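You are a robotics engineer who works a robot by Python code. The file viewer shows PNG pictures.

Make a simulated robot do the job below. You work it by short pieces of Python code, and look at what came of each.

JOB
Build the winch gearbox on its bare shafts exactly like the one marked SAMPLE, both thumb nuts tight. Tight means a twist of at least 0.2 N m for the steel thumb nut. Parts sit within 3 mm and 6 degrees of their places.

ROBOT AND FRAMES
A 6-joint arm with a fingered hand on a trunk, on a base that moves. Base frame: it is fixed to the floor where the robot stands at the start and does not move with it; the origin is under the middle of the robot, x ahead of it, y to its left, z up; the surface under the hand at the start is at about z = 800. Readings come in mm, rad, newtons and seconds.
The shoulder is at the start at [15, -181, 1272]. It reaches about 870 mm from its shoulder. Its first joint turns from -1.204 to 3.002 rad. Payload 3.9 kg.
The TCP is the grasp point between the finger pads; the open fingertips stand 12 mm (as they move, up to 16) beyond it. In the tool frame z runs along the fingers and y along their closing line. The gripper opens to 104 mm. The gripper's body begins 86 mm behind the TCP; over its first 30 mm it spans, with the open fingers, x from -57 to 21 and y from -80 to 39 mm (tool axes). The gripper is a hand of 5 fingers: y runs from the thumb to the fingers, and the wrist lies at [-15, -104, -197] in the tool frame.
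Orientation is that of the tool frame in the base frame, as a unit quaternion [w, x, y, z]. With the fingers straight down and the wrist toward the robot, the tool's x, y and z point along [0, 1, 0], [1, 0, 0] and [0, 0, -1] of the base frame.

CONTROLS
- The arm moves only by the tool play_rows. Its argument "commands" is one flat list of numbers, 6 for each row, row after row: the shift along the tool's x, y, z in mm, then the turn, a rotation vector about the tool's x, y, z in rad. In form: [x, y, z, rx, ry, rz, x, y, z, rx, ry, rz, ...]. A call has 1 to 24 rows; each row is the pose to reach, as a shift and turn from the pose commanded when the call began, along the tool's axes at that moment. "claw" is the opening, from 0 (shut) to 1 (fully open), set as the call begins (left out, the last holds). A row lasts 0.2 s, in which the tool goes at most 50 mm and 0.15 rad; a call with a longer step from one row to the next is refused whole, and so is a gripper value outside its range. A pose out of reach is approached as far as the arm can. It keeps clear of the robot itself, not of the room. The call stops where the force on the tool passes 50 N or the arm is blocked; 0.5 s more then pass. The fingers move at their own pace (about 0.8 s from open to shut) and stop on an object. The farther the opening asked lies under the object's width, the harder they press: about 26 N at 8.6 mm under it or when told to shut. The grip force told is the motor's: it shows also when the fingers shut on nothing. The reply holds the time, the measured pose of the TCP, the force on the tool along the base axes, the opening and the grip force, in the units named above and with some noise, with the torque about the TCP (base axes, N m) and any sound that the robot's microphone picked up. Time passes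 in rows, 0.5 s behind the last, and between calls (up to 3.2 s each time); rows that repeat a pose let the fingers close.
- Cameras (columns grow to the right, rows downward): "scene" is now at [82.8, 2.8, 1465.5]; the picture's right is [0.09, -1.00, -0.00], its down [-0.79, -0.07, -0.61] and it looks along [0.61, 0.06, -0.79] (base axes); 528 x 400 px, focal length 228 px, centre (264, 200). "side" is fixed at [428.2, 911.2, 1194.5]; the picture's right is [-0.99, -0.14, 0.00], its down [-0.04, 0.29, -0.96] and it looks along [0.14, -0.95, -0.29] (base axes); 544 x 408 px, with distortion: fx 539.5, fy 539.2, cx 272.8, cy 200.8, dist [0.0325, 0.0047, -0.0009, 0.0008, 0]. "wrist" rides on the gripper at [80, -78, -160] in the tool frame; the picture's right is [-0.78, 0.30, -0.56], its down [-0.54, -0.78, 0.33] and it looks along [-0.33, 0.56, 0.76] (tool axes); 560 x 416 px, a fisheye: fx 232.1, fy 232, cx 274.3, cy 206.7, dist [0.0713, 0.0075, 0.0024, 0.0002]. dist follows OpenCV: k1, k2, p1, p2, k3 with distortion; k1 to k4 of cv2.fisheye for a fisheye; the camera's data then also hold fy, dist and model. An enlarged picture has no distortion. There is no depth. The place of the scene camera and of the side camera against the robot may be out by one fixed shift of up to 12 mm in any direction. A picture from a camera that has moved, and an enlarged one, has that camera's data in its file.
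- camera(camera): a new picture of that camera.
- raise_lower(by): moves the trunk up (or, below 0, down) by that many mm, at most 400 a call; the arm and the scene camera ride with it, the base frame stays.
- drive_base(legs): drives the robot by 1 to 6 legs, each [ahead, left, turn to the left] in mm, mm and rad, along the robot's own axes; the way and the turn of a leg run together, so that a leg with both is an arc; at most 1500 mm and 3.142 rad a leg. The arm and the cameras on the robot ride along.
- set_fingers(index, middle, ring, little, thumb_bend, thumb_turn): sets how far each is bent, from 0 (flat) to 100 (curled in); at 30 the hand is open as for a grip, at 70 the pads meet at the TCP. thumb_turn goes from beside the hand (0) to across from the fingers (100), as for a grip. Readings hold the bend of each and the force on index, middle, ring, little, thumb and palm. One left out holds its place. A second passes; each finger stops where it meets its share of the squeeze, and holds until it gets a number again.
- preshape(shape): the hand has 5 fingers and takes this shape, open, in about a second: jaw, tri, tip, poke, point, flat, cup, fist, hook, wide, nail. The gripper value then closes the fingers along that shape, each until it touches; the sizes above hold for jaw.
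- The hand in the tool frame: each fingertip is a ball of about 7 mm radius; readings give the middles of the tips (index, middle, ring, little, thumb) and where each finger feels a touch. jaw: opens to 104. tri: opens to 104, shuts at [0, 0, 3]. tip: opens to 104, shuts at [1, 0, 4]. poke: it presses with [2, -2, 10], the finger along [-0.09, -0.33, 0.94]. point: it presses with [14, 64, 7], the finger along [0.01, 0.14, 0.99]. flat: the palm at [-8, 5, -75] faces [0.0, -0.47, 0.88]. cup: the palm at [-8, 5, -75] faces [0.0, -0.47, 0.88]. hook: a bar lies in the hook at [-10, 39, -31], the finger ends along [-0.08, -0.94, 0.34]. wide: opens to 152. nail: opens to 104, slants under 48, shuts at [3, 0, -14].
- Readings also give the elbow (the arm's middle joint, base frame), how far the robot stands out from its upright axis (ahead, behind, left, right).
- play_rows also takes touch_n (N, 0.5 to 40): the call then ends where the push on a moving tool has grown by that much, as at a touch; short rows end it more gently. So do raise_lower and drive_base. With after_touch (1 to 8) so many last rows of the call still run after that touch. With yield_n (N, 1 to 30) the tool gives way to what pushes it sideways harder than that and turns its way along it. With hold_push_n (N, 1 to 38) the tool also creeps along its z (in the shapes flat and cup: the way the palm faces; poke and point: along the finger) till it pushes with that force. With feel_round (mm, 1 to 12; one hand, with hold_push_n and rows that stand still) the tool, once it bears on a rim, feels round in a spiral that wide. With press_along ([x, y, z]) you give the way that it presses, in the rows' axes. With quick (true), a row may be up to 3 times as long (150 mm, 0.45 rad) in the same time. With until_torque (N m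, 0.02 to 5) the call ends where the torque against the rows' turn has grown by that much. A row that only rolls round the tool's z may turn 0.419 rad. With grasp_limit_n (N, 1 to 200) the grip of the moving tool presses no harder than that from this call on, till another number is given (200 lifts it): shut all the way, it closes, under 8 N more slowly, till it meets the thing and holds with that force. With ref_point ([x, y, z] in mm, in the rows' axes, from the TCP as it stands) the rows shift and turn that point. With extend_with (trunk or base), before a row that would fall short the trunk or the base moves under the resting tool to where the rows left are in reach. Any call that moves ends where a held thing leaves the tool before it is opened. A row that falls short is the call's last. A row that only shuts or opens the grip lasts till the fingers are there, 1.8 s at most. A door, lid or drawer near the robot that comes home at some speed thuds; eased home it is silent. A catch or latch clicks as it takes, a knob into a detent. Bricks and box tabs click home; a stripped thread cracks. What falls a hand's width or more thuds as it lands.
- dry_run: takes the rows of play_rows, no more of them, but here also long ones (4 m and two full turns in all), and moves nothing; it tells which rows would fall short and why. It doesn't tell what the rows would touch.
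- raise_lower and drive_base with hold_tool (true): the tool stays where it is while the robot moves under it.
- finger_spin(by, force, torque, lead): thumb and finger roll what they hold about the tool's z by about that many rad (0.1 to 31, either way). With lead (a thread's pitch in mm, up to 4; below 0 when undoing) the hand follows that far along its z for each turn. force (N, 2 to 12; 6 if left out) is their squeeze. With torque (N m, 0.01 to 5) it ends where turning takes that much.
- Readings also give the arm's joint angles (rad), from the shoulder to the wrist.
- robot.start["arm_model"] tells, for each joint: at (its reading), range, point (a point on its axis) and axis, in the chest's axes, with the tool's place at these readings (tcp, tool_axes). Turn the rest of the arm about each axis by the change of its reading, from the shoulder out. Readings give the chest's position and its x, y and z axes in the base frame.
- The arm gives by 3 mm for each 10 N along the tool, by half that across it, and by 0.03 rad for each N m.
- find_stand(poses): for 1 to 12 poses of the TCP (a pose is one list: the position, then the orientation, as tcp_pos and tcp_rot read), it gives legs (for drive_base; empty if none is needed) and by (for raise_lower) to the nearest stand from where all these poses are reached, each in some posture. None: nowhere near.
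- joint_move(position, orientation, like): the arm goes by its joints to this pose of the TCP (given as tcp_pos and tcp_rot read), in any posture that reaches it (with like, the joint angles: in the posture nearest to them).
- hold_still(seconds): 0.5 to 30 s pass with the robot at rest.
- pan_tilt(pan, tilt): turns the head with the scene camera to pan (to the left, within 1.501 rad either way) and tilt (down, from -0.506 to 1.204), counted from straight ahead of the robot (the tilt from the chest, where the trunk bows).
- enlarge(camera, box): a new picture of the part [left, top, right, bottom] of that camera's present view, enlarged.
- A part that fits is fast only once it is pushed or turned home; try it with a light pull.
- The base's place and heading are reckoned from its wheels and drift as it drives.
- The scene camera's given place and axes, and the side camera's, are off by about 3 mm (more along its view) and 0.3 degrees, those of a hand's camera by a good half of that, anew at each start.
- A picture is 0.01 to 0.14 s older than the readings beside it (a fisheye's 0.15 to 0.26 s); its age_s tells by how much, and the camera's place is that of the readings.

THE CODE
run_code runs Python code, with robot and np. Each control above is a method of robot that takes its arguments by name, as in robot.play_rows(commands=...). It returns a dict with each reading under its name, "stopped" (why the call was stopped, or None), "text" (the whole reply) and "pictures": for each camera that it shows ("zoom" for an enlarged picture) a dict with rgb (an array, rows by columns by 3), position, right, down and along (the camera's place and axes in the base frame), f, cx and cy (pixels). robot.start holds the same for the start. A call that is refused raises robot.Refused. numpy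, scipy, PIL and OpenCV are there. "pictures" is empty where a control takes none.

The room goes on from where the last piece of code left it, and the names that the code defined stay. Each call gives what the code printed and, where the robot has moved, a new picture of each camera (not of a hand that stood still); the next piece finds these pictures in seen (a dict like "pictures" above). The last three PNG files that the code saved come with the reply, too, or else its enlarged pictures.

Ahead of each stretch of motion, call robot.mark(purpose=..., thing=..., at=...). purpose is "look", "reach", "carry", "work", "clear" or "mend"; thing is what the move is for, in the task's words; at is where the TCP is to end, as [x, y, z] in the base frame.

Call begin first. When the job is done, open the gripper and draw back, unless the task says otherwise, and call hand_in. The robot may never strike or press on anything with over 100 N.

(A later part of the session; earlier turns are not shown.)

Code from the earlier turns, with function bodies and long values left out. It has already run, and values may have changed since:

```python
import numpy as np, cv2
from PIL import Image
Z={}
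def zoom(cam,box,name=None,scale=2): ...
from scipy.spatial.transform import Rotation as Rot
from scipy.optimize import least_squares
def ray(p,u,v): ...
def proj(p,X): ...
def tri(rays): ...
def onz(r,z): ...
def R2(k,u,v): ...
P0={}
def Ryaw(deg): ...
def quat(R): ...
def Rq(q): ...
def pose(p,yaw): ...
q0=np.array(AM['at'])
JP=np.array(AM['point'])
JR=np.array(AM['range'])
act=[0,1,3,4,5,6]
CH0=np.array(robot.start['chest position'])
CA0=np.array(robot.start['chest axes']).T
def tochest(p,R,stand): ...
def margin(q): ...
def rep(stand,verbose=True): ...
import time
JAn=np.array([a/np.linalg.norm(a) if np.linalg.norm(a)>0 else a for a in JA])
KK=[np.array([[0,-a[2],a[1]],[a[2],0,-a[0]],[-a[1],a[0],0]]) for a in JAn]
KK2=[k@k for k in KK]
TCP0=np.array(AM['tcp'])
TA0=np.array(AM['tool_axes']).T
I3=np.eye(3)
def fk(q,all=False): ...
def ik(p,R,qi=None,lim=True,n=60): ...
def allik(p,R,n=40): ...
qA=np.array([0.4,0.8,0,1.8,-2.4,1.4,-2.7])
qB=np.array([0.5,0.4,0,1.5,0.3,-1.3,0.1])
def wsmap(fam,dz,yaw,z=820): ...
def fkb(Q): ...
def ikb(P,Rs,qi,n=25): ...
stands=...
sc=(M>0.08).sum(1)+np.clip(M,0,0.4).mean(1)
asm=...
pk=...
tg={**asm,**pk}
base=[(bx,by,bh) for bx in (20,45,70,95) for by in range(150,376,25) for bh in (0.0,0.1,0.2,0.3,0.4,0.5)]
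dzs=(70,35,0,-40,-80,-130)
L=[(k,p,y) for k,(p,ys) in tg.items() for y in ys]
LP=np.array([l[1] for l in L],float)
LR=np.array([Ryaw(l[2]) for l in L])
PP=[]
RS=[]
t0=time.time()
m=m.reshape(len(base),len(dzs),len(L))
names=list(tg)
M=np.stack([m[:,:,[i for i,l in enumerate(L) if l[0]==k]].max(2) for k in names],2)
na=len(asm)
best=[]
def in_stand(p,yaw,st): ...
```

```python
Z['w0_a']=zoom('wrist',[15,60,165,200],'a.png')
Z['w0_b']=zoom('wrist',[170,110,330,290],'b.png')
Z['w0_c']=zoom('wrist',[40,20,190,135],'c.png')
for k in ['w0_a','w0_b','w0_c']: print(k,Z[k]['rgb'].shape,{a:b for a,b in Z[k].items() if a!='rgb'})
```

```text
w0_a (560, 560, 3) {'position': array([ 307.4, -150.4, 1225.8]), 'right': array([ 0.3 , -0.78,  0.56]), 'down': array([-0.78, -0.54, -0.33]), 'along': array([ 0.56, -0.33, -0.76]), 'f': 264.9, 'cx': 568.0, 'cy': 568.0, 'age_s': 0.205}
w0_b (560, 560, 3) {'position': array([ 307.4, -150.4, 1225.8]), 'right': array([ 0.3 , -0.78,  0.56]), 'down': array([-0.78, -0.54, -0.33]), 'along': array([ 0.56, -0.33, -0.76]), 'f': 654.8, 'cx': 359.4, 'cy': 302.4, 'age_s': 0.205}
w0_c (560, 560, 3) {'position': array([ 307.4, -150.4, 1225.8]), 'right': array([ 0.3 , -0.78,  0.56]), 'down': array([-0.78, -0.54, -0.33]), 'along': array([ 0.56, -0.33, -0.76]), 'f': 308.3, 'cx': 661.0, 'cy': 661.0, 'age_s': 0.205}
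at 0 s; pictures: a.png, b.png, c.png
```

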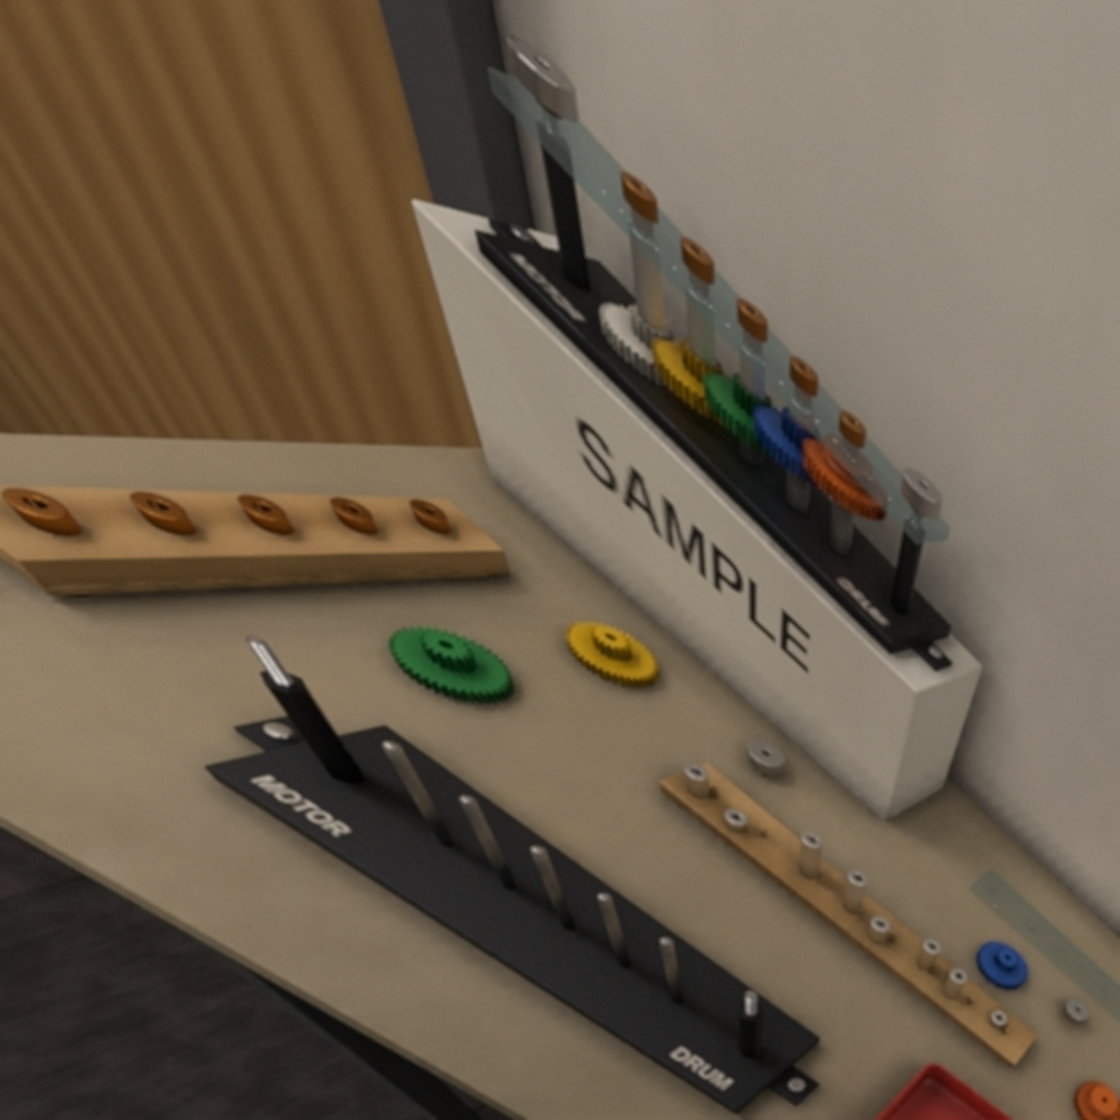

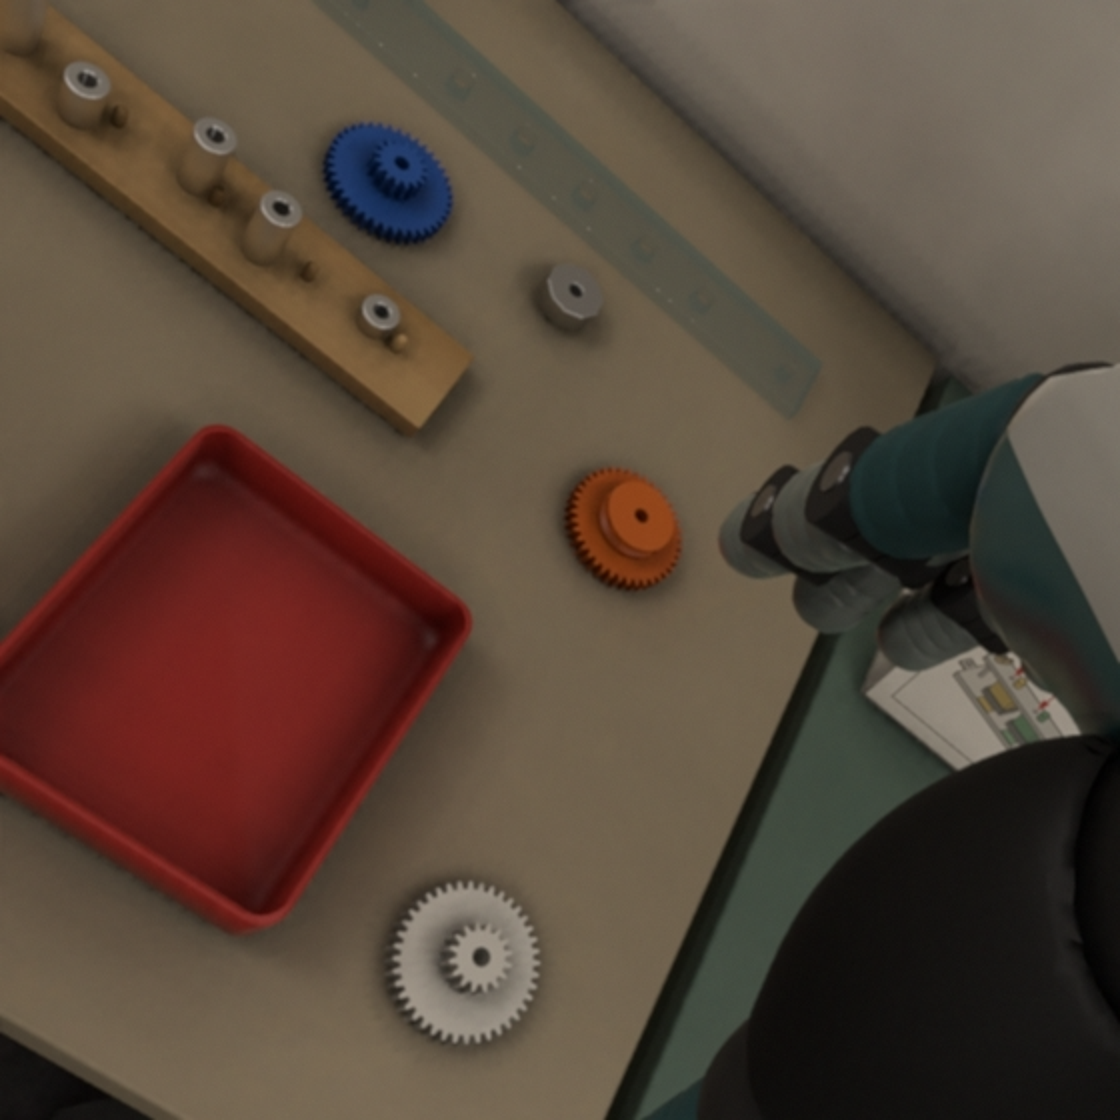

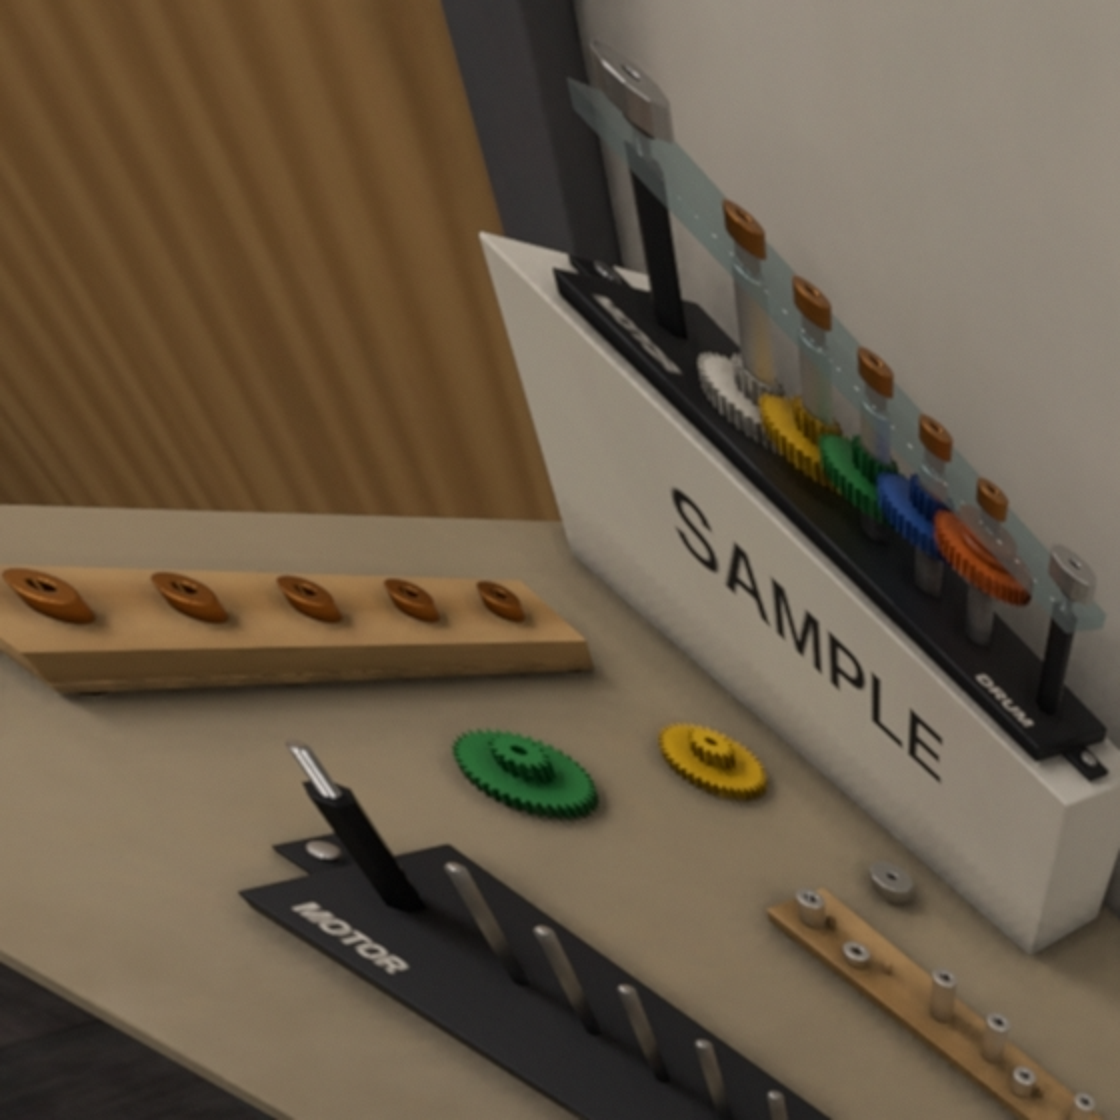

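```python
S=robot.start
def rel(p,R,p0,Rc):
    return list(Rc.T@(np.array(p,float)-p0))+list(Rot.from_matrix(Rc.T@R).as_rotvec())
pc=np.array(S['tcp_pos']);Rc=Rq(S['tcp_rot'])
st=(45,225,0.5,70)
for k,y in [('s1',-5.4),('pM',-5.4),('sp7',-5.4),('orange',-40),('blue',-20),('b0',45),('s5',-5.4)]:
    ps=in_stand(tg[k][0],y,st)
    r=robot.dry_run(commands=[float(x) for x in rel(ps[:3],Rq(ps[3:]),pc,Rc)])
    q,ok=ik(*tochest(tg[k][0],Ryaw(y),st),qi=qB)
    print(k,np.array(ps[:3]),q,'elbow',fk(q,True)[2][2]+CH0,r['text'])
wc={'white':('w0_b',481,957),'orange':('w0_b',641,515),'nutR':('w0_b',575,290),'blue':('w0_b',401,163),'sp7':('w0_b',380,312),'sp6':('w0_b',281,208),'sp5':('w0_b',215,134),'sp4':('w0_b',87,78),
'green':('w0_c',519,751),'yellow':('w0_c',711,743),'nutL':('w0_c',891,877),'sp0':('w0_c',810,901),'sp1':('w0_c',855,951),'sp2':('w0_c',944,977),'sp3':('w0_c',997,1022),'b4':('w0_c',37,584),'b3':('w0_c',180,587),'b2':('w0_c',303,590),'b1':('w0_c',408,592),'b0':('w0_c',499,594),
'S_nutM':('w0_c',631,71),'S_nutD':('w0_c',1075,564),'s1':('w0_a',390,745),'s2':('w0_a',466,799),'s3':('w0_a',538,849),'s4':('w0_a',605,896),'s5':('w0_a',666,940),'baseNL':('w0_a',205,768),'baseFR':('w0_a',818,1041),'screwL':('w0_a',278,731)}
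def res(x):
    R=Rot.from_rotvec(x[3:]).as_matrix();out=[]
    for k,a in wc.items():
        o,d=R2(*a);X=P0[k]+x[:3];d=R@d
        out+=list(np.cross(X-o,d))
    return np.r_[out,x[3:]*np.array(1/0.003)*0.5]
s=least_squares(res,np.zeros(6));print(s.x[:3],np.degrees(s.x[3:]),np.abs(s.fun).mean(),np.abs(s.fun).max())
```

```text
s1 [ 360.79 -280.28  750.  ] [-0.23 -0.01  0.    1.85 -0.4  -1.08  0.68] elbow [ -30.45 -177.49  943.  ] would fall short: row 1 (row 1: joint 4 at its end (1 is at the shoulder); short by 116.0 mm and 0.227 rad; the last pose is in reach with the trunk moved by -150.0 mm; with extend_with the robot looks for a place from which the rows are in reach)
fingertips at the last pose, as now bent (base frame): [[412.0, -307.0, 748.0], [403.0, -322.0, 747.0], [394.0, -336.0, 751.0], [384.0, -347.0, 770.0], [312.0, -246.0, 749.0]]
pM [ 390.11 -237.05  838.  ] [-0.08 -0.21  0.    2.02 -0.52 -1.33  0.48] elbow [  18.26 -112.13  947.1 ] would fall short: row 1 (row 1: joint 4 at its end (1 is at the shoulder); short by 89.0 mm and 0.244 rad; no clear posture reaches the last pose from here; it does with the base 71.0 mm ahead and 71.0 to the left; it does with the tool turned by [0.262, 0.052, 0.0] rad about the base axes; with extend_with the robot looks for a place from which the rows are in reach)
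fingertips at the last pose, as now bent (base frame): [[441.0, -264.0, 836.0], [433.0, -278.0, 835.0], [423.0, -292.0, 839.0], [413.0, -303.0, 858.0], [341.0, -203.0, 837.0]]
sp7 [ 320.35 -617.13  750.  ] [-0.37  0.93  0.    1.39  0.5  -0.54  0.79] elbow [ -27.55 -447.6  1078.74] would fall short: row 1 (row 1: the arm can't take that pose from this posture; short by 380.0 mm and 0.454 rad; another posture of the arm reaches the last pose; with extend_with the robot looks for a place from which the rows are in reach)
fingertips at the last pose, as now bent (base frame): [[372.0, -644.0, 749.0], [363.0, -658.0, 748.0], [353.0, -673.0, 752.0], [343.0, -684.0, 771.0], [271.0, -583.0, 750.0]]
orange [ 254.67 -724.83  745.  ] [-0.27  0.94  0.    1.08  0.39 -0.66  1.25] elbow [  -7.94 -447.8  1075.75] would fall short: row 1 (row 1: the arm can't take that pose from this posture; short by 497.0 mm and 0.995 rad; another posture of the arm reaches the last pose; with extend_with the robot looks for a place from which the rows are in reach)
fingertips at the last pose, as now bent (base frame): [[281.0, -776.0, 745.0], [266.0, -783.0, 744.0], [250.0, -789.0, 748.0], [235.0, -793.0, 767.0], [233.0, -669.0, 745.0]]
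blue [ 393.29 -629.63  745.  ] [ 0.08  0.72  0.    1.1   0.29 -0.76  0.79] elbow [  63.94 -399.35 1026.81] every row is in reach
fingertips at the last pose, as now bent (base frame): [[436.0, -668.0, 744.0], [424.0, -680.0, 743.0], [411.0, -692.0, 747.0], [398.0, -700.0, 766.0], [354.0, -585.0, 745.0]]
b0 [ 615.18 -225.54  752.  ] [ 0.6   0.05  0.    0.93  0.29 -0.91 -0.41] elbow [ 226.47 -199.35 1016.83] would fall short: row 1 (row 1: joint 6 at its end (1 is at the shoulder); short by 250.0 mm and 0.175 rad; another posture of the arm reaches the last pose; with extend_with the robot looks for a place from which the rows are in reach)
fingertips at the last pose, as now bent (base frame): [[669.0, -203.0, 750.0], [675.0, -219.0, 749.0], [680.0, -235.0, 753.0], [682.0, -250.0, 772.0], [558.0, -241.0, 751.0]]
s5 [ 283.22 -395.16  760.  ] [-0.56  0.53  0.    1.99 -0.11 -0.96  1.03] elbow [-111.26 -347.48 1013.82] would fall short: row 1 (row 1: joint 4 at its end (1 is at the shoulder); short by 23.0 mm and 0.035 rad; another posture of the arm reaches the last pose; with extend_with the robot looks for a place from which the rows are in reach)
fingertips at the last pose, as now bent (base frame): [[334.0, -422.0, 759.0], [326.0, -436.0, 758.0], [316.0, -451.0, 762.0], [306.0, -462.0, 781.0], [234.0, -361.0, 760.0]]
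[ 1.69  4.35 -2.48] [-0.12  0.14 -0.28] 0.3253806998857308 2.573224751750473
at 0 s; pictures: scene, wrist, side
```

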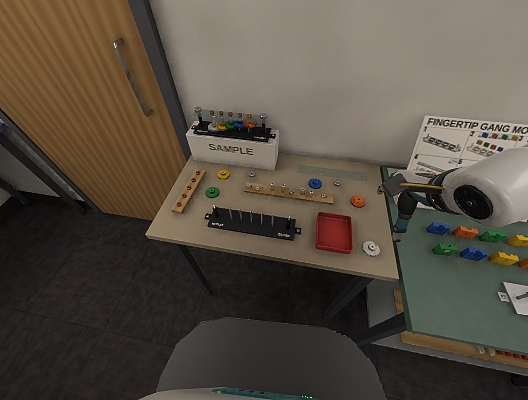

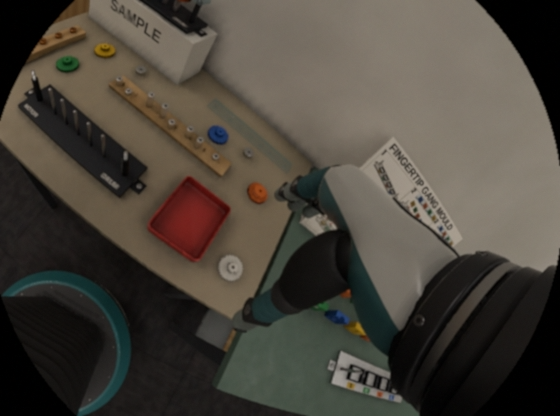

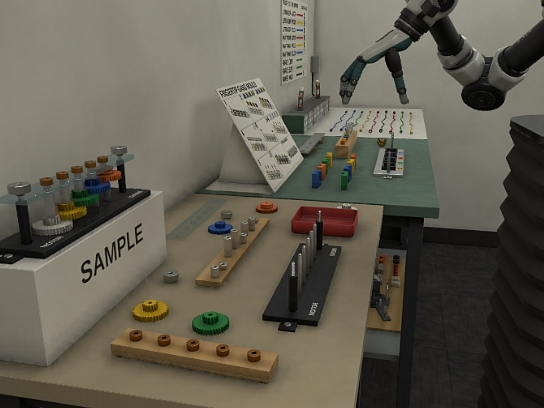

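```python
samples=[]
t0=time.time()
rng=np.random.default_rng(1)
while len(samples)<140 and time.time()-t0<150:
    q=np.array([rng.uniform(-0.4,0.9),rng.uniform(-0.3,0.5),0,rng.uniform(1.0,2.2),0,-1.2,0.2])
    p,R=fk(q);p=p+CH0
    if not(700<p[2]<1000): continue
    yaw=rng.uniform(-40,30)
    q,ok=ik(*tochest(p,Ryaw(yaw),(0,0,0,0)),qi=qB)
    if not ok or margin(q)<0.08 or q[5]>0 or q[1]>0.5: continue
    # only where the other wrist posture is out
    qa,oka=ik(*tochest(p,Ryaw(yaw),(0,0,0,0)),qi=qA)
    qa2,oka2=ik(*tochest(p,Ryaw(yaw),(0,0,0,0)),qi=qA*np.array([1,1,1,1,1,1,-1]))
    qa3,oka3=ik(*tochest(p,Ryaw(yaw),(0,0,0,0)),qi=qA*np.array([1,1,1,1,-1,1,1]))
    if (oka and qa[5]>0) or (oka2 and qa2[5]>0) or (oka3 and qa3[5]>0): continue
    r=robot.dry_run(commands=[float(x) for x in rel(p,Ryaw(yaw),pc,Rc)])
    good=('another posture of the arm reaches' in r['text']) or ('every row is in reach' in r['text'])
    samples.append((p,yaw,q,good))
print(len(samples),time.time()-t0)
import matplotlib
matplotlib.use('Agg')
import matplotlib.pyplot as plt
fig,ax=plt.subplots(1,2,figsize=(12,6))
for p,yaw,q,g in samples:
    ax[0].plot(q[0],q[1],'go' if g else 'rx')
    e=fk(q,True)[2][2]+CH0
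    ax[1].plot(e[0],e[1],'go' if g else 'rx')
ax[0].grid();ax[1].grid();plt.savefig('a.png')
```

```text
140 43.603784799575806
Traceback (most recent call last):
  File "code17", line 21, in <module>
    import matplotlib
ModuleNotFoundError: No module named 'matplotlib'
at 0 s; pictures: scene, wrist, side
```

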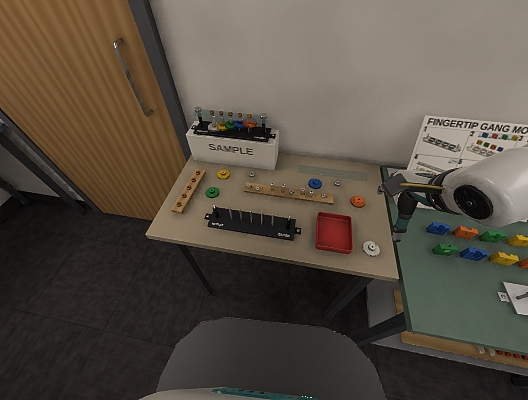

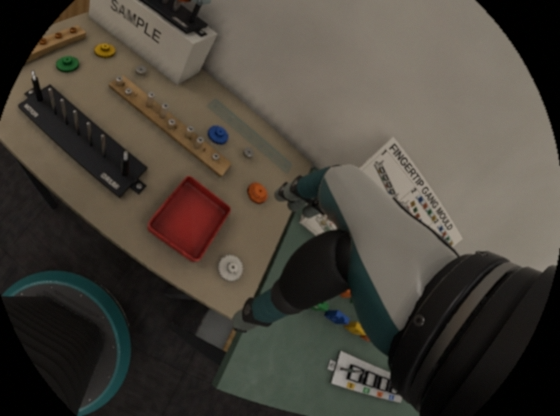

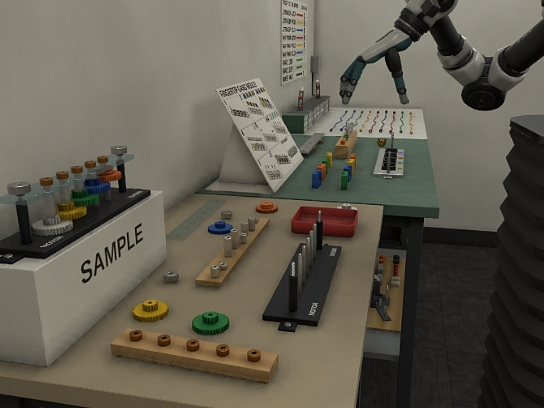

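```python
im=np.full((600,1200,3),255,np.uint8)
for v in np.arange(-0.4,0.91,0.1): cv2.line(im,(int(200+v*400),0),(int(200+v*400),600),(220,220,220),1);cv2.putText(im,f'{v:.1f}',(int(190+v*400),590),0,0.35,(0,0,0))
for v in np.arange(-0.3,0.51,0.1): cv2.line(im,(0,int(350-v*600)),(600,int(350-v*600)),(220,220,220),1);cv2.putText(im,f'{v:.1f}',(2,int(350-v*600)),0,0.35,(0,0,0))
for v in range(-100,301,50): cv2.line(im,(int(780+v*1.3),0),(int(780+v*1.3),600),(220,220,220),1);cv2.putText(im,f'{v}',(int(770+v*1.3),590),0,0.35,(0,0,0))
for v in range(-350,-49,50): cv2.line(im,(620,int(-v*1.6)),(1200,int(-v*1.6)),(220,220,220),1);cv2.putText(im,f'{v}',(610,int(-v*1.6)),0,0.35,(0,0,0))
for p,yaw,q,g in samples:
    c=(0,160,0) if g else (255,0,0)
    cv2.circle(im,(int(200+q[0]*400),int(350-q[1]*600)),4,c,-1)
    e=fk(q,True)[2][2]+CH0
    cv2.circle(im,(int(780+e[0]*1.3),int(-e[1]*1.6)),4,c,-1)
Image.fromarray(im).save('a.png')
```

```text
at 0 s; pictures: a.png
```

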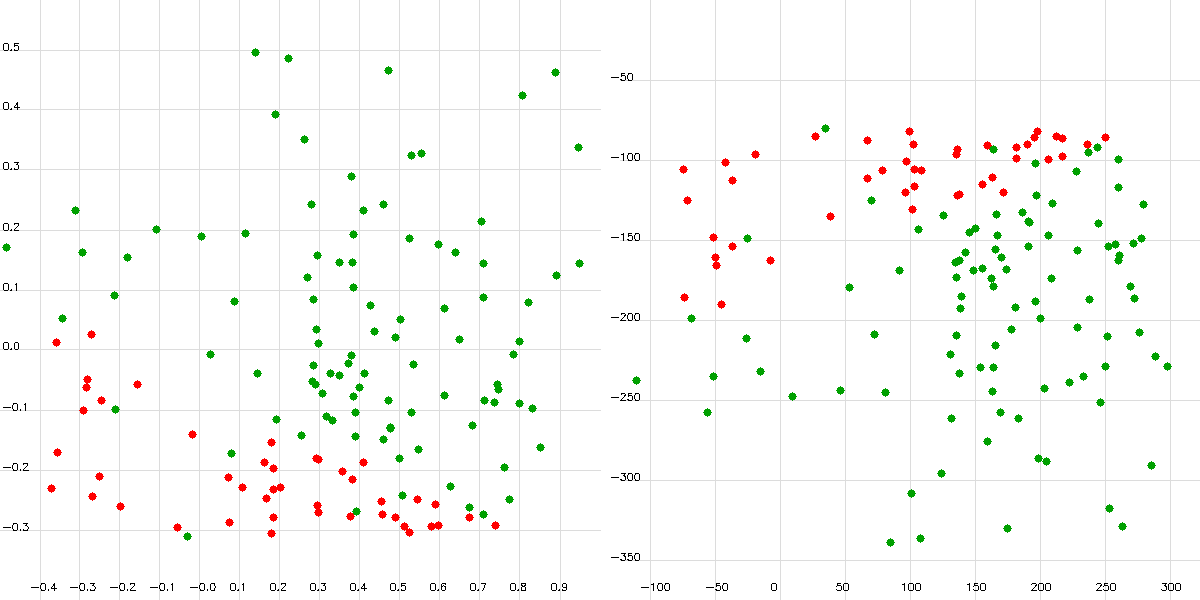

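```python
def marg2(Q,m):
    c=Q[...,1]-(-0.05-0.3*Q[...,0])
    return np.where(m>=0,np.minimum(np.minimum(m,c*1.5),np.abs(Q[...,5])-0.25),-1)
base=[(bx,by,bh) for bx in (-10,20,50,80) for by in range(175,451,25) for bh in (0.0,0.15,0.3,0.4,0.5,0.6)]
dzs=(70,35,0,-40,-80,-130)
PP=[];RS=[]
for st in base:
  for dz in dzs:
    Rz=Rot.from_euler('z',st[2]).as_matrix();c=Rz@CH0+np.array([st[0],st[1],dz]);A=Rz@CA0
    PP.append((LP-c)@A);RS.append(A.T@LR)
t0=time.time()
Q,m=ikb(np.concatenate(PP),np.concatenate(RS),qB,n=20);print(time.time()-t0)
m=marg2(Q,m).reshape(len(base),len(dzs),len(L))
M=np.stack([m[:,:,[i for i,l in enumerate(L) if l[0]==k]].max(2) for k in names],2)
best=[]
for i,st in enumerate(base):
    a=M[i,:,:na].min(1);j=a.argmax()
    p=M[i,:,na:].max(0)
    best.append((min(a[j],p.min()),(M[i,j,na:]>0.08).sum(),i,j))
for b in sorted(best,reverse=True)[:14]:
    i,j=b[2:]
    print(base[i],'dz',dzs[j],round(b[0],2),b[1],'asm',M[i,j,:na],'not at same dz:',{n:[dzs[k] for k in range(len(dzs)) if M[i,k,na+t]>0.1] for t,n in enumerate(names[na:]) if M[i,j,na+t]<0.08})
```

```text
11.926023721694946
(-10, 200, 0.6) dz 70 0.18 10 asm [0.27 0.18 0.26 0.38 0.34 0.37 0.61] not at same dz: {'plate': [-80, -130], 'nutR': [35, 0, -40, -80, -130]}
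(-10, 175, 0.6) dz 70 0.1 10 asm [0.15 0.1  0.14 0.41 0.33 0.38 0.61] not at same dz: {'plate': [-40, -80, -130], 'b0': [35, 0, -40, -80, -130]}
(-10, 200, 0.5) dz 35 0.06 11 asm [0.11 0.06 0.1  0.36 0.28 0.33 0.53] not at same dz: {'plate': [-130]}
(20, 225, 0.5) dz 70 0.05 10 asm [0.09 0.05 0.08 0.34 0.3  0.35 0.58] not at same dz: {'plate': [-40, -80, -130], 'b4h': []}
(20, 250, 0.4) dz 35 0.02 10 asm [0.06 0.02 0.06 0.29 0.25 0.3  0.5 ] not at same dz: {'plate': [-130], 'b4h': []}
(20, 175, 0.6) dz 70 -0.01 10 asm [ 0.01 -0.01 -0.    0.34  0.26  0.3   0.55] not at same dz: {'plate': [0, -40, -80, -130], 'b4h': [-80]}
(-10, 175, 0.5) dz 35 -0.03 9 asm [-0.01 -0.03 -0.02  0.33  0.29  0.34  0.54] not at same dz: {'plate': [-80, -130], 'b0': [0, -40, -80, -130], 'b4h': []}
(20, 200, 0.5) dz 70 -0.05 10 asm [-0.04 -0.05 -0.05  0.33  0.29  0.35  0.54] not at same dz: {'plate': [-40, -80, -130], 'b4h': []}
(50, 225, 0.5) dz 70 -0.07 10 asm [-0.05 -0.07 -0.06  0.27  0.24  0.28  0.52] not at same dz: {'plate': [0, -40, -80, -130], 'b4h': []}
(20, 225, 0.4) dz 35 -0.09 10 asm [-0.08 -0.09 -0.09  0.32  0.24  0.3   0.5 ] not at same dz: {'plate': [-80, -130], 'b4h': []}
(50, 250, 0.4) dz 70 -0.14 9 asm [-0.08 -0.08 -0.08  0.31  0.27  0.33  0.55] not at same dz: {'plate': [-40, -80, -130], 'b4': [], 'b4h': []}
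(20, 175, 0.5) dz 0 -0.17 11 asm [-0.15 -0.16 -0.17  0.24  0.11  0.16  0.36] not at same dz: {'b4h': []}
(50, 175, 0.6) dz 70 -0.17 11 asm [-0.14 -0.14 -0.17  0.21  0.19  0.24  0.44] not at same dz: {'b4h': []}
(-10, 175, 0.4) dz 70 -0.19 7 asm [-0.17 -0.14 -0.19  0.1   0.44  0.51  0.35] not at same dz: {'plate': [-130], 'nutR': [35, 0, -40, -80, -130], 'yellow': [35, 0, -40, -80, -130], 'b0': [-40, -80, -130], 'b4h': []}
at 0 s; pictures: none, as the robot has not moved
```

```python
base=[(bx,by,bh) for bx in (-80,-55,-30,-5,20,45,70) for by in range(50,301,25) for bh in (0.5,0.6,0.7,0.8,0.9,1.0,1.15)]
dzs=(70,35,0,-40,-80,-130)
PP=[];RS=[]
for st in base:
  for dz in dzs:
    Rz=Rot.from_euler('z',st[2]).as_matrix();c=Rz@CH0+np.array([st[0],st[1],dz]);A=Rz@CA0
    PP.append((LP-c)@A);RS.append(A.T@LR)
t0=time.time()
Q,m=ikb(np.concatenate(PP),np.concatenate(RS),qB,n=20);print(time.time()-t0)
m=marg2(Q,m).reshape(len(base),len(dzs),len(L))
M=np.stack([m[:,:,[i for i,l in enumerate(L) if l[0]==k]].max(2) for k in names],2)
best=[];best2=[]
for i,st in enumerate(base):
    a=M[i,:,:na].min(1);j=a.argmax()
    p=M[i,:,na:].max(0)
    best.append((min(a[j],p.min()),(M[i,j,na:]>0.08).sum(),i,j))
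    al=M[i].min(1);j=al.argmax();best2.append((al[j],0,i,j))
for bb in (best,best2):
  for b in sorted(bb,reverse=True)[:10]:
    i,j=b[2:]
    print(base[i],'dz',dzs[j],round(b[0],2),b[1],'asm',M[i,j,:na],'not at same dz:',{n:[dzs[k] for k in range(len(dzs)) if M[i,k,na+t]>0.1] for t,n in enumerate(names[na:]) if M[i,j,na+t]<0.08})
  print()
```

```text
23.723514080047607
(-55, 50, 0.9) dz 70 0.32 9 asm [0.43 0.32 0.41 0.49 0.37 0.39 0.66] not at same dz: {'plate': [0], 'yellow': [35, 0, -40, -80, -130], 'b0': [-80, -130]}
(-55, 150, 0.7) dz 70 0.31 8 asm [0.41 0.31 0.4  0.5  0.4  0.44 0.69] not at same dz: {'plate': [-130], 'nutR': [35, 0, -40, -80, -130], 'yellow': [35, 0, -40, -80, -130], 'b0': [-40, -80, -130]}
(-55, 100, 0.8) dz 70 0.3 9 asm [0.41 0.3  0.39 0.5  0.38 0.41 0.67] not at same dz: {'plate': [-40, -80, -130], 'yellow': [35, 0, -40, -80, -130], 'b0': [-40, -80, -130]}
(-80, 50, 0.9) dz 70 0.3 8 asm [0.52 0.41 0.49 0.51 0.44 0.43 0.72] not at same dz: {'plate': [-40], 'yellow': [-40, -80, -130], 'b0': [-130], 'nutL': [35, 0, -40, -80, -130]}
(-80, 75, 0.9) dz 70 0.28 7 asm [0.6  0.46 0.49 0.53 0.41 0.43 0.7 ] not at same dz: {'plate': [-80, -130], 'nutR': [35, 0, -40, -80], 'yellow': [0, -40, -80, -130], 'b0': [-80, -130], 'nutL': [35, 0, -40, -80, -130]}
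(-55, 75, 0.8) dz 35 0.26 9 asm [0.36 0.26 0.34 0.41 0.31 0.34 0.57] not at same dz: {'plate': [-40, -80], 'yellow': [0, -40, -80, -130], 'b0': [-80, -130]}
(-55, 75, 0.9) dz 70 0.26 9 asm [0.51 0.37 0.46 0.47 0.34 0.36 0.64] not at same dz: {'plate': [0, -40, -80], 'yellow': [35, 0, -40, -80, -130], 'b0': [-40, -80, -130]}
(-55, 125, 0.7) dz 35 0.26 9 asm [0.35 0.26 0.34 0.45 0.32 0.36 0.58] not at same dz: {'plate': [-80, -130], 'yellow': [0, -40, -80, -130], 'b0': [-80, -130]}
(-30, 200, 0.6) dz 70 0.25 9 asm [0.35 0.25 0.34 0.44 0.38 0.42 0.66] not at same dz: {'plate': [-130], 'nutR': [0, -40, -80, -130], 'b0': [35, 0, -40, -80, -130]}
(-30, 75, 0.9) dz 70 0.25 10 asm [0.4  0.28 0.38 0.41 0.28 0.3  0.58] not at same dz: {'plate': [35, 0, -40], 'b0': [35, 0, -40, -80, -130]}

(-5, 75, 0.9) dz 70 0.18 0 asm [0.28 0.18 0.25 0.36 0.23 0.25 0.54] not at same dz: {}
(20, 125, 0.8) dz 70 0.07 0 asm [0.15 0.07 0.12 0.29 0.2  0.22 0.5 ] not at same dz: {}
(20, 75, 0.9) dz 70 0.06 0 asm [0.15 0.06 0.11 0.31 0.19 0.21 0.45] not at same dz: {}
(-5, 125, 0.7) dz 35 0.06 0 asm [0.12 0.06 0.1  0.31 0.19 0.22 0.46] not at same dz: {}
(-30, 125, 0.6) dz -40 0.03 0 asm [0.09 0.03 0.08 0.2  0.15 0.16 0.36] not at same dz: {}
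(20, 50, 0.9) dz 70 0.01 0 asm [0.07 0.01 0.03 0.24 0.22 0.25 0.35] not at same dz: {}
(20, 100, 0.8) dz 70 0.0 0 asm [0.06 0.   0.02 0.3  0.21 0.24 0.44] not at same dz: {}
(-5, 150, 0.6) dz 0 0.0 0 asm [0.06 0.   0.04 0.27 0.13 0.15 0.38] not at same dz: {}
(-5, 100, 0.7) dz 35 -0.01 0 asm [ 0.03 -0.01 -0.    0.28  0.22  0.26  0.48] not at same dz: {}
(45, 125, 0.8) dz 70 -0.05 0 asm [ 0.   -0.05 -0.03  0.24  0.15  0.18  0.43] not at same dz: {}
at 0 s; pictures: none, as the robot has not moved
```

```python
SH=np.array([1.7,4.3,-2.5])
LOG=[]
def upd(r,show=True):
    global S
    if 'tcp_pos' in r: S=r;LOG.append({k:v for k,v in r.items() if k!='pictures'})
    if show: print(r['text'])
    return r
robot.mark(purpose='reach',thing='white gear',at=[431,-295,815])
r=upd(robot.preshape(shape='tip'))
Z['t1']=zoom('side',[320,20,440,110],'a.png')
Z['t2']=zoom('wrist',[200,130,400,360],'b.png')
for z in (815,860,900,930):
    q,ok=ik(*tochest([431,-295,z],Ryaw(-5),(0,0,0,0)),qi=qB);print(z,q,ok)
```

```text
clock: 0.9
tcp_pos: [384.8, -231.2, 1065.9]
tcp_rot: [-0.001, 0.707, 0.707, 0.0]
force: [0.3, -0.3, -0.3]
wrist_torque: [0.06, 0.01, 0.0]
width: 103.0
gripper_force: 0.2
shape: tip
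bend: [31.0, 90.0, 92.0, 92.0, 30.0, 97.0]
finger forces: [0.0, 0.1, 0.0, 0.1, 0.0, 0.0]
fingertips: [[0.8, 58.0, 3.3], [-9.9, -4.1, -41.9], [-24.9, -7.7, -50.6], [-37.2, -9.2, -56.2], [-0.2, -59.2, 2.2]]
joint angles: [0.401, 0.864, 0.0, 2.307, -2.286, 1.801, -2.59]
elbow: [121.5, -435.0, 1083.8]
trunk travel left (down, up): [-375.0, 82.0]
robot x, y, heading: [0.6, 0.0, -0.003]
stands out: [452.0, 284.0, 284.0, 517.0]
chest position: [-24.8, -3.6, 1270.5]
chest axes: [[0.9998, 0.0001, -0.0196], [0.0, 1.0, 0.0032], [0.0196, -0.0032, 0.9998]]
head pan, tilt: [0.089, 0.89]
815 [-0.04  0.24  0.    1.93  0.13 -1.22  0.18] True
860 [-0.01  0.27  0.    2.04  0.16 -1.36  0.21] True
900 [ 0.03  0.31  0.    2.13  0.2  -1.49  0.24] True
930 [ 0.08  0.34  0.    2.19  0.23 -1.58  0.26] True
at 1 s; pictures: scene, wrist, side, a.png, b.png
```

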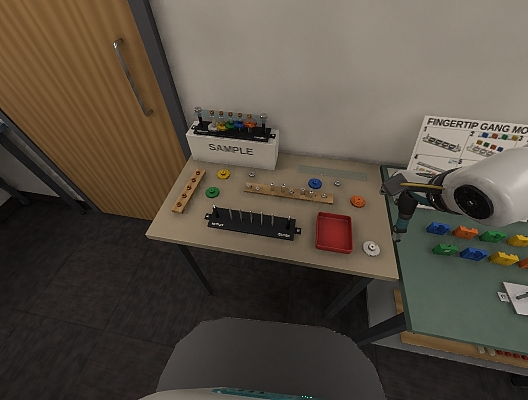

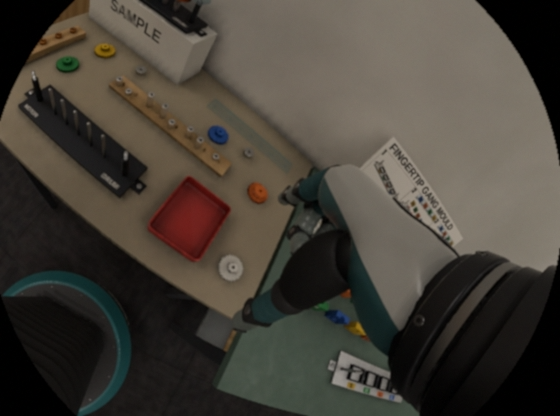

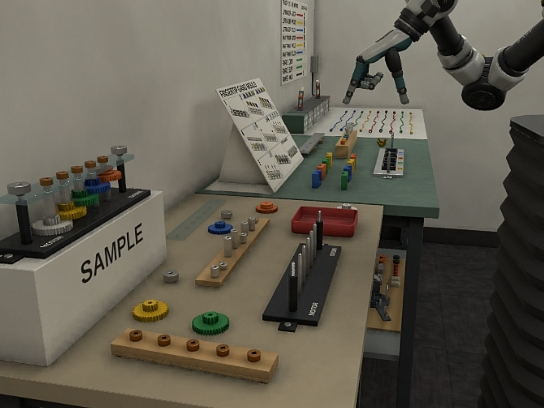

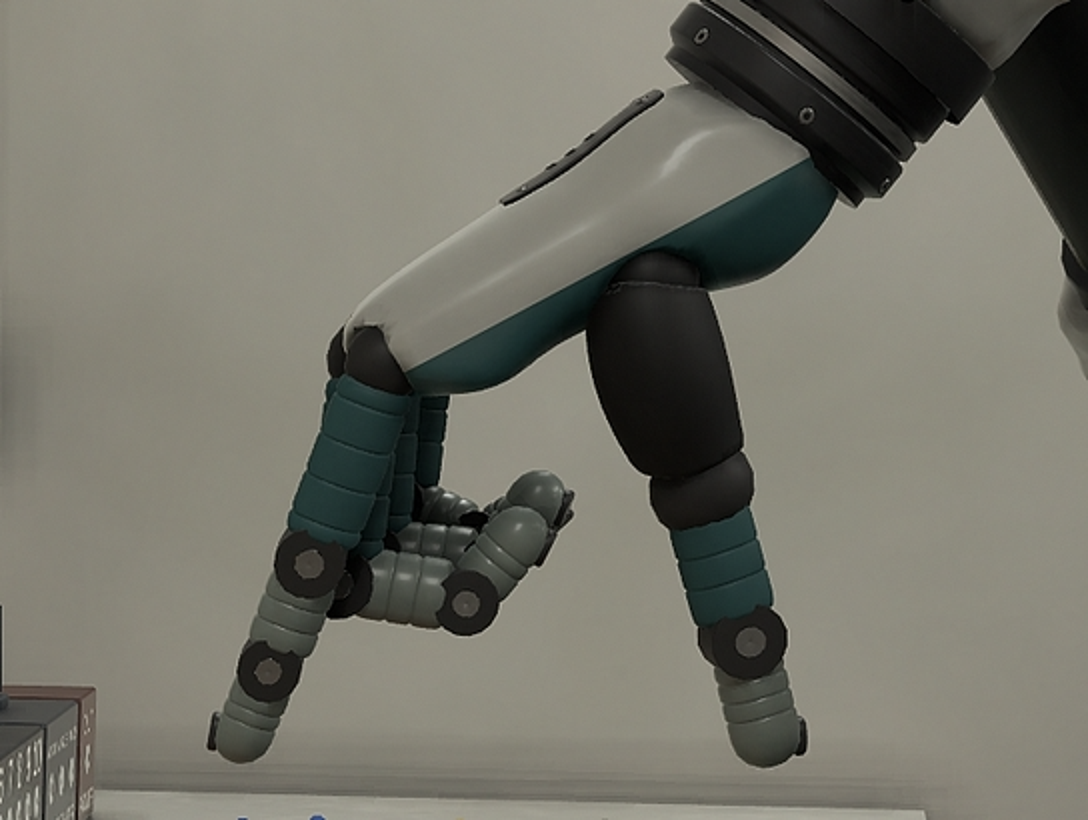

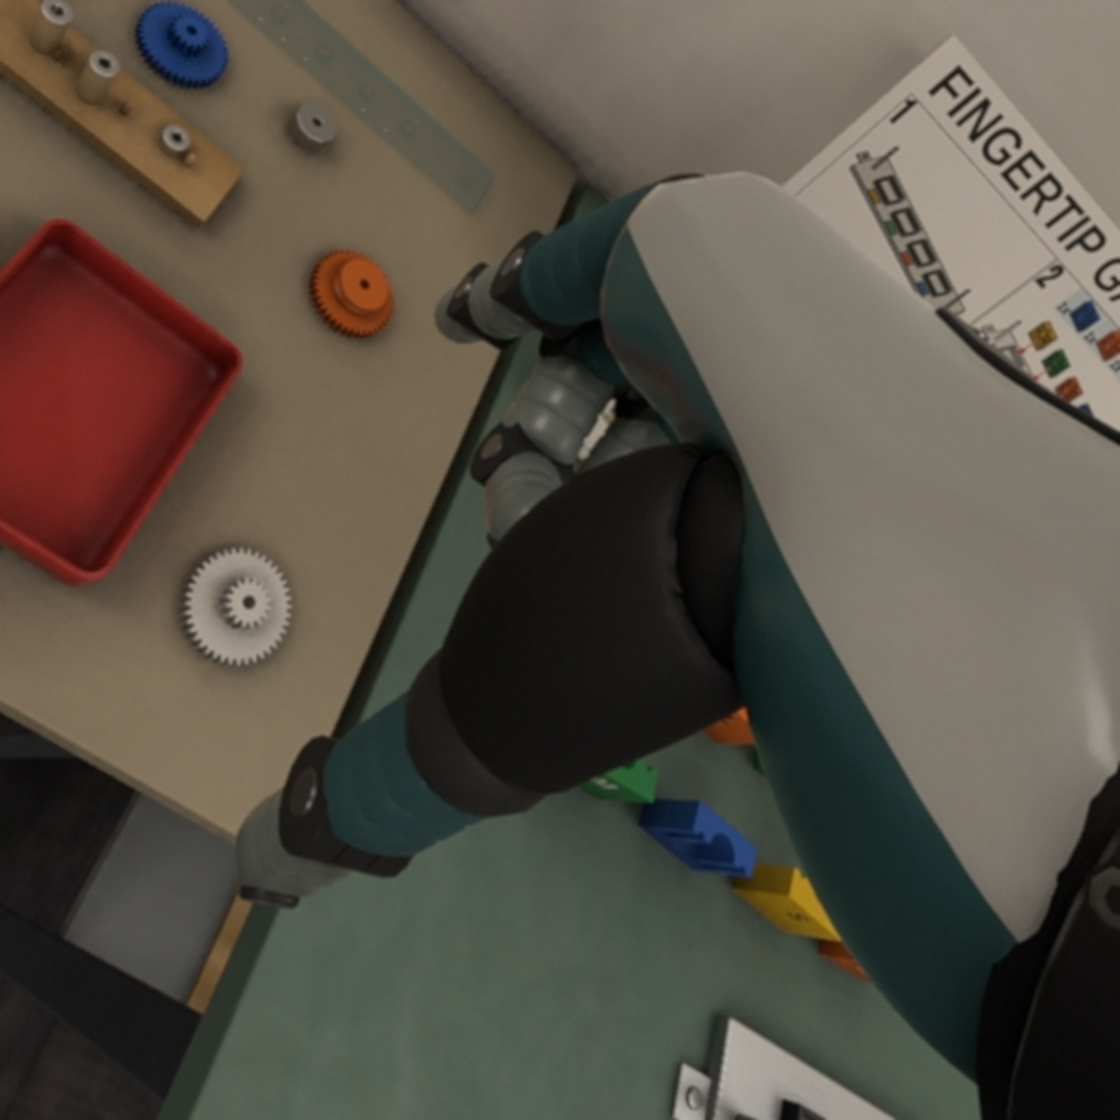

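```python
asm={'pM':([503,208,906],[40]),'s1':([498,157,828],[40]),'s1h':([498,157,918],[40]),'s3h':([492,87,905],[-5.4]),'s3p':([492,87,870],[-5.4]),'s5h':([485,18,918],[40]),'pD':([480,-34,906],[40,20]),'s5':([485,18,830],[40])}
pk={'orange':([618,-285,815],[-40,-20,0,20]),'plate':([758,-204,810],[-5.4]),'blue':([694,-135,815],[-20,0,20]),'nutR':([700,-220,810],[-20,0,20]),
'yellow':([712,229,815],[20,40]),'green':([615,252,815],[20,40]),'b0':([695,326,825],[45,60,81]),'b4':([536,351,825],[45,60,81]),'b4h':([536,351,905],[45,60]),'sp0':([643,116,828],[0,15]),'sp7':([624,-159,823],[0]),'nutL':([718,115,810],[20,40])}
tg={**asm,**pk};names=list(tg);na=len(asm)
L=[(k,p,y) for k,(p,ys) in tg.items() for y in ys]
LP=np.array([l[1] for l in L],float);LR=np.array([Ryaw(l[2]) for l in L])
base=[(bx,by,bh) for bx in (-30,-10,10,30,55) for by in range(25,251,25) for bh in (0.4,0.5,0.6,0.7,0.8,0.9,1.0)]
dzs=(70,35,0,-40,-80)
PP=[];RS=[]
for st in base:
  for dz in dzs:
    Rz=Rot.from_euler('z',st[2]).as_matrix();c=Rz@CH0+np.array([st[0],st[1],dz]);A=Rz@CA0
    PP.append((LP-c)@A);RS.append(A.T@LR)
Q,m=ikb(np.concatenate(PP),np.concatenate(RS),qB,n=20)
m=marg2(Q,m).reshape(len(base),len(dzs),len(L))
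M=np.stack([m[:,:,[i for i,l in enumerate(L) if l[0]==k]].max(2) for k in names],2)
al=M.min(2)
print(names)
for f in np.argsort(-al.ravel())[:14]:
    i,j=np.unravel_index(f,al.shape)
    print(base[i],dzs[j],round(al[i,j],2),M[i,j])
```

```text
['pM', 's1', 's1h', 's3h', 's3p', 's5h', 'pD', 's5', 'orange', 'plate', 'blue', 'nutR', 'yellow', 'green', 'b0', 'b4', 'b4h', 'sp0', 'sp7', 'nutL']
(55, 50, 0.8) 70 -0.17 [-0.11  0.02  0.06 -0.17 -0.16  0.18  0.15  0.43  0.22  0.35  0.74  0.5   0.59  0.28  0.52  0.16 -0.03  0.5   0.36  0.63]
(30, 50, 0.7) 35 -0.17 [-0.13  0.01  0.03 -0.17 -0.17  0.15  0.16  0.38  0.44  0.5   0.84  0.64  0.54  0.24  0.31  0.12 -0.07  0.47  0.52  0.7 ]
(55, 75, 0.7) 70 -0.22 [-0.19 -0.03 -0.01 -0.22 -0.21  0.18  0.21  0.44  0.44  0.39  0.73  0.52  0.54  0.2   0.45  0.07 -0.14  0.44  0.41  0.63]
(30, 125, 0.5) 35 -0.24 [-0.21 -0.    0.02 -0.17 -0.17  0.2   0.23  0.43  0.73  0.46  0.76  0.61  0.45  0.13  0.31 -0.03 -0.24  0.39  0.56  0.66]
(55, 25, 0.8) 70 -0.25 [-0.17 -0.05 -0.05 -0.25 -0.24  0.17  0.18  0.41  0.32  0.4   0.79  0.57  0.56  0.24  0.39  0.14 -0.05  0.44  0.47  0.63]
(55, 100, 0.6) 70 -0.27 [-0.26 -0.07 -0.07 -0.27 -0.25  0.2   0.23  0.45  0.66  0.41  0.71  0.53  0.47  0.13  0.37 -0.02 -0.24  0.37  0.45  0.65]
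(55, 150, 0.5) 70 -0.29 [-0.22  0.    0.03 -0.17 -0.16  0.24  0.2   0.48  0.6   0.37  0.65  0.49  0.45  0.11  0.37 -0.06 -0.29  0.39  0.43  0.67]
(30, 100, 0.5) 0 -0.31 [-0.31 -0.11 -0.11 -0.3  -0.3   0.13  0.12  0.34  0.84  0.61  0.86  0.74  0.41  0.07  0.27 -0.08 -0.29  0.33  0.67  0.63]
(55, 50, 0.7) 70 -0.32 [-0.27 -0.11 -0.12 -0.32 -0.3   0.18  0.19  0.41  0.51  0.43  0.77  0.58  0.51  0.16  0.35  0.04 -0.17  0.37  0.5   0.63]
(55, 125, 0.5) 70 -0.34 [-0.32 -0.1  -0.12 -0.3  -0.28  0.22  0.26  0.47  0.67  0.4   0.68  0.53  0.41  0.06  0.28 -0.1  -0.34  0.31  0.49  0.64]
(55, 50, 0.7) 35 -0.34 [-0.28 -0.12 -0.12 -0.34 -0.32  0.09  0.1   0.33  0.02  0.5   0.86  0.64  0.51  0.15  0.42  0.02 -0.18  0.39  0.48  0.74]
(30, 50, 0.6) 0 -0.35 [-0.31 -0.15 -0.15 -0.35 -0.34  0.11  0.08  0.32  0.64  0.64  0.81  0.78  0.44  0.11  0.16 -0.02 -0.21  0.34  0.69  0.65]
(55, 75, 0.6) 70 -0.38 [-0.35 -0.16 -0.19 -0.38 -0.35  0.2   0.24  0.41  0.71  0.44  0.75  0.58  0.44  0.09  0.16 -0.04 -0.27  0.3   0.52  0.64]
(55, 75, 0.6) 35 -0.4 [-0.37 -0.17 -0.19 -0.4  -0.38  0.11  0.11  0.35  0.56  0.54  0.85  0.66  0.43  0.07  0.36 -0.07 -0.29  0.32  0.56  0.67]
at 1 s; pictures: none, as the robot has not moved
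```

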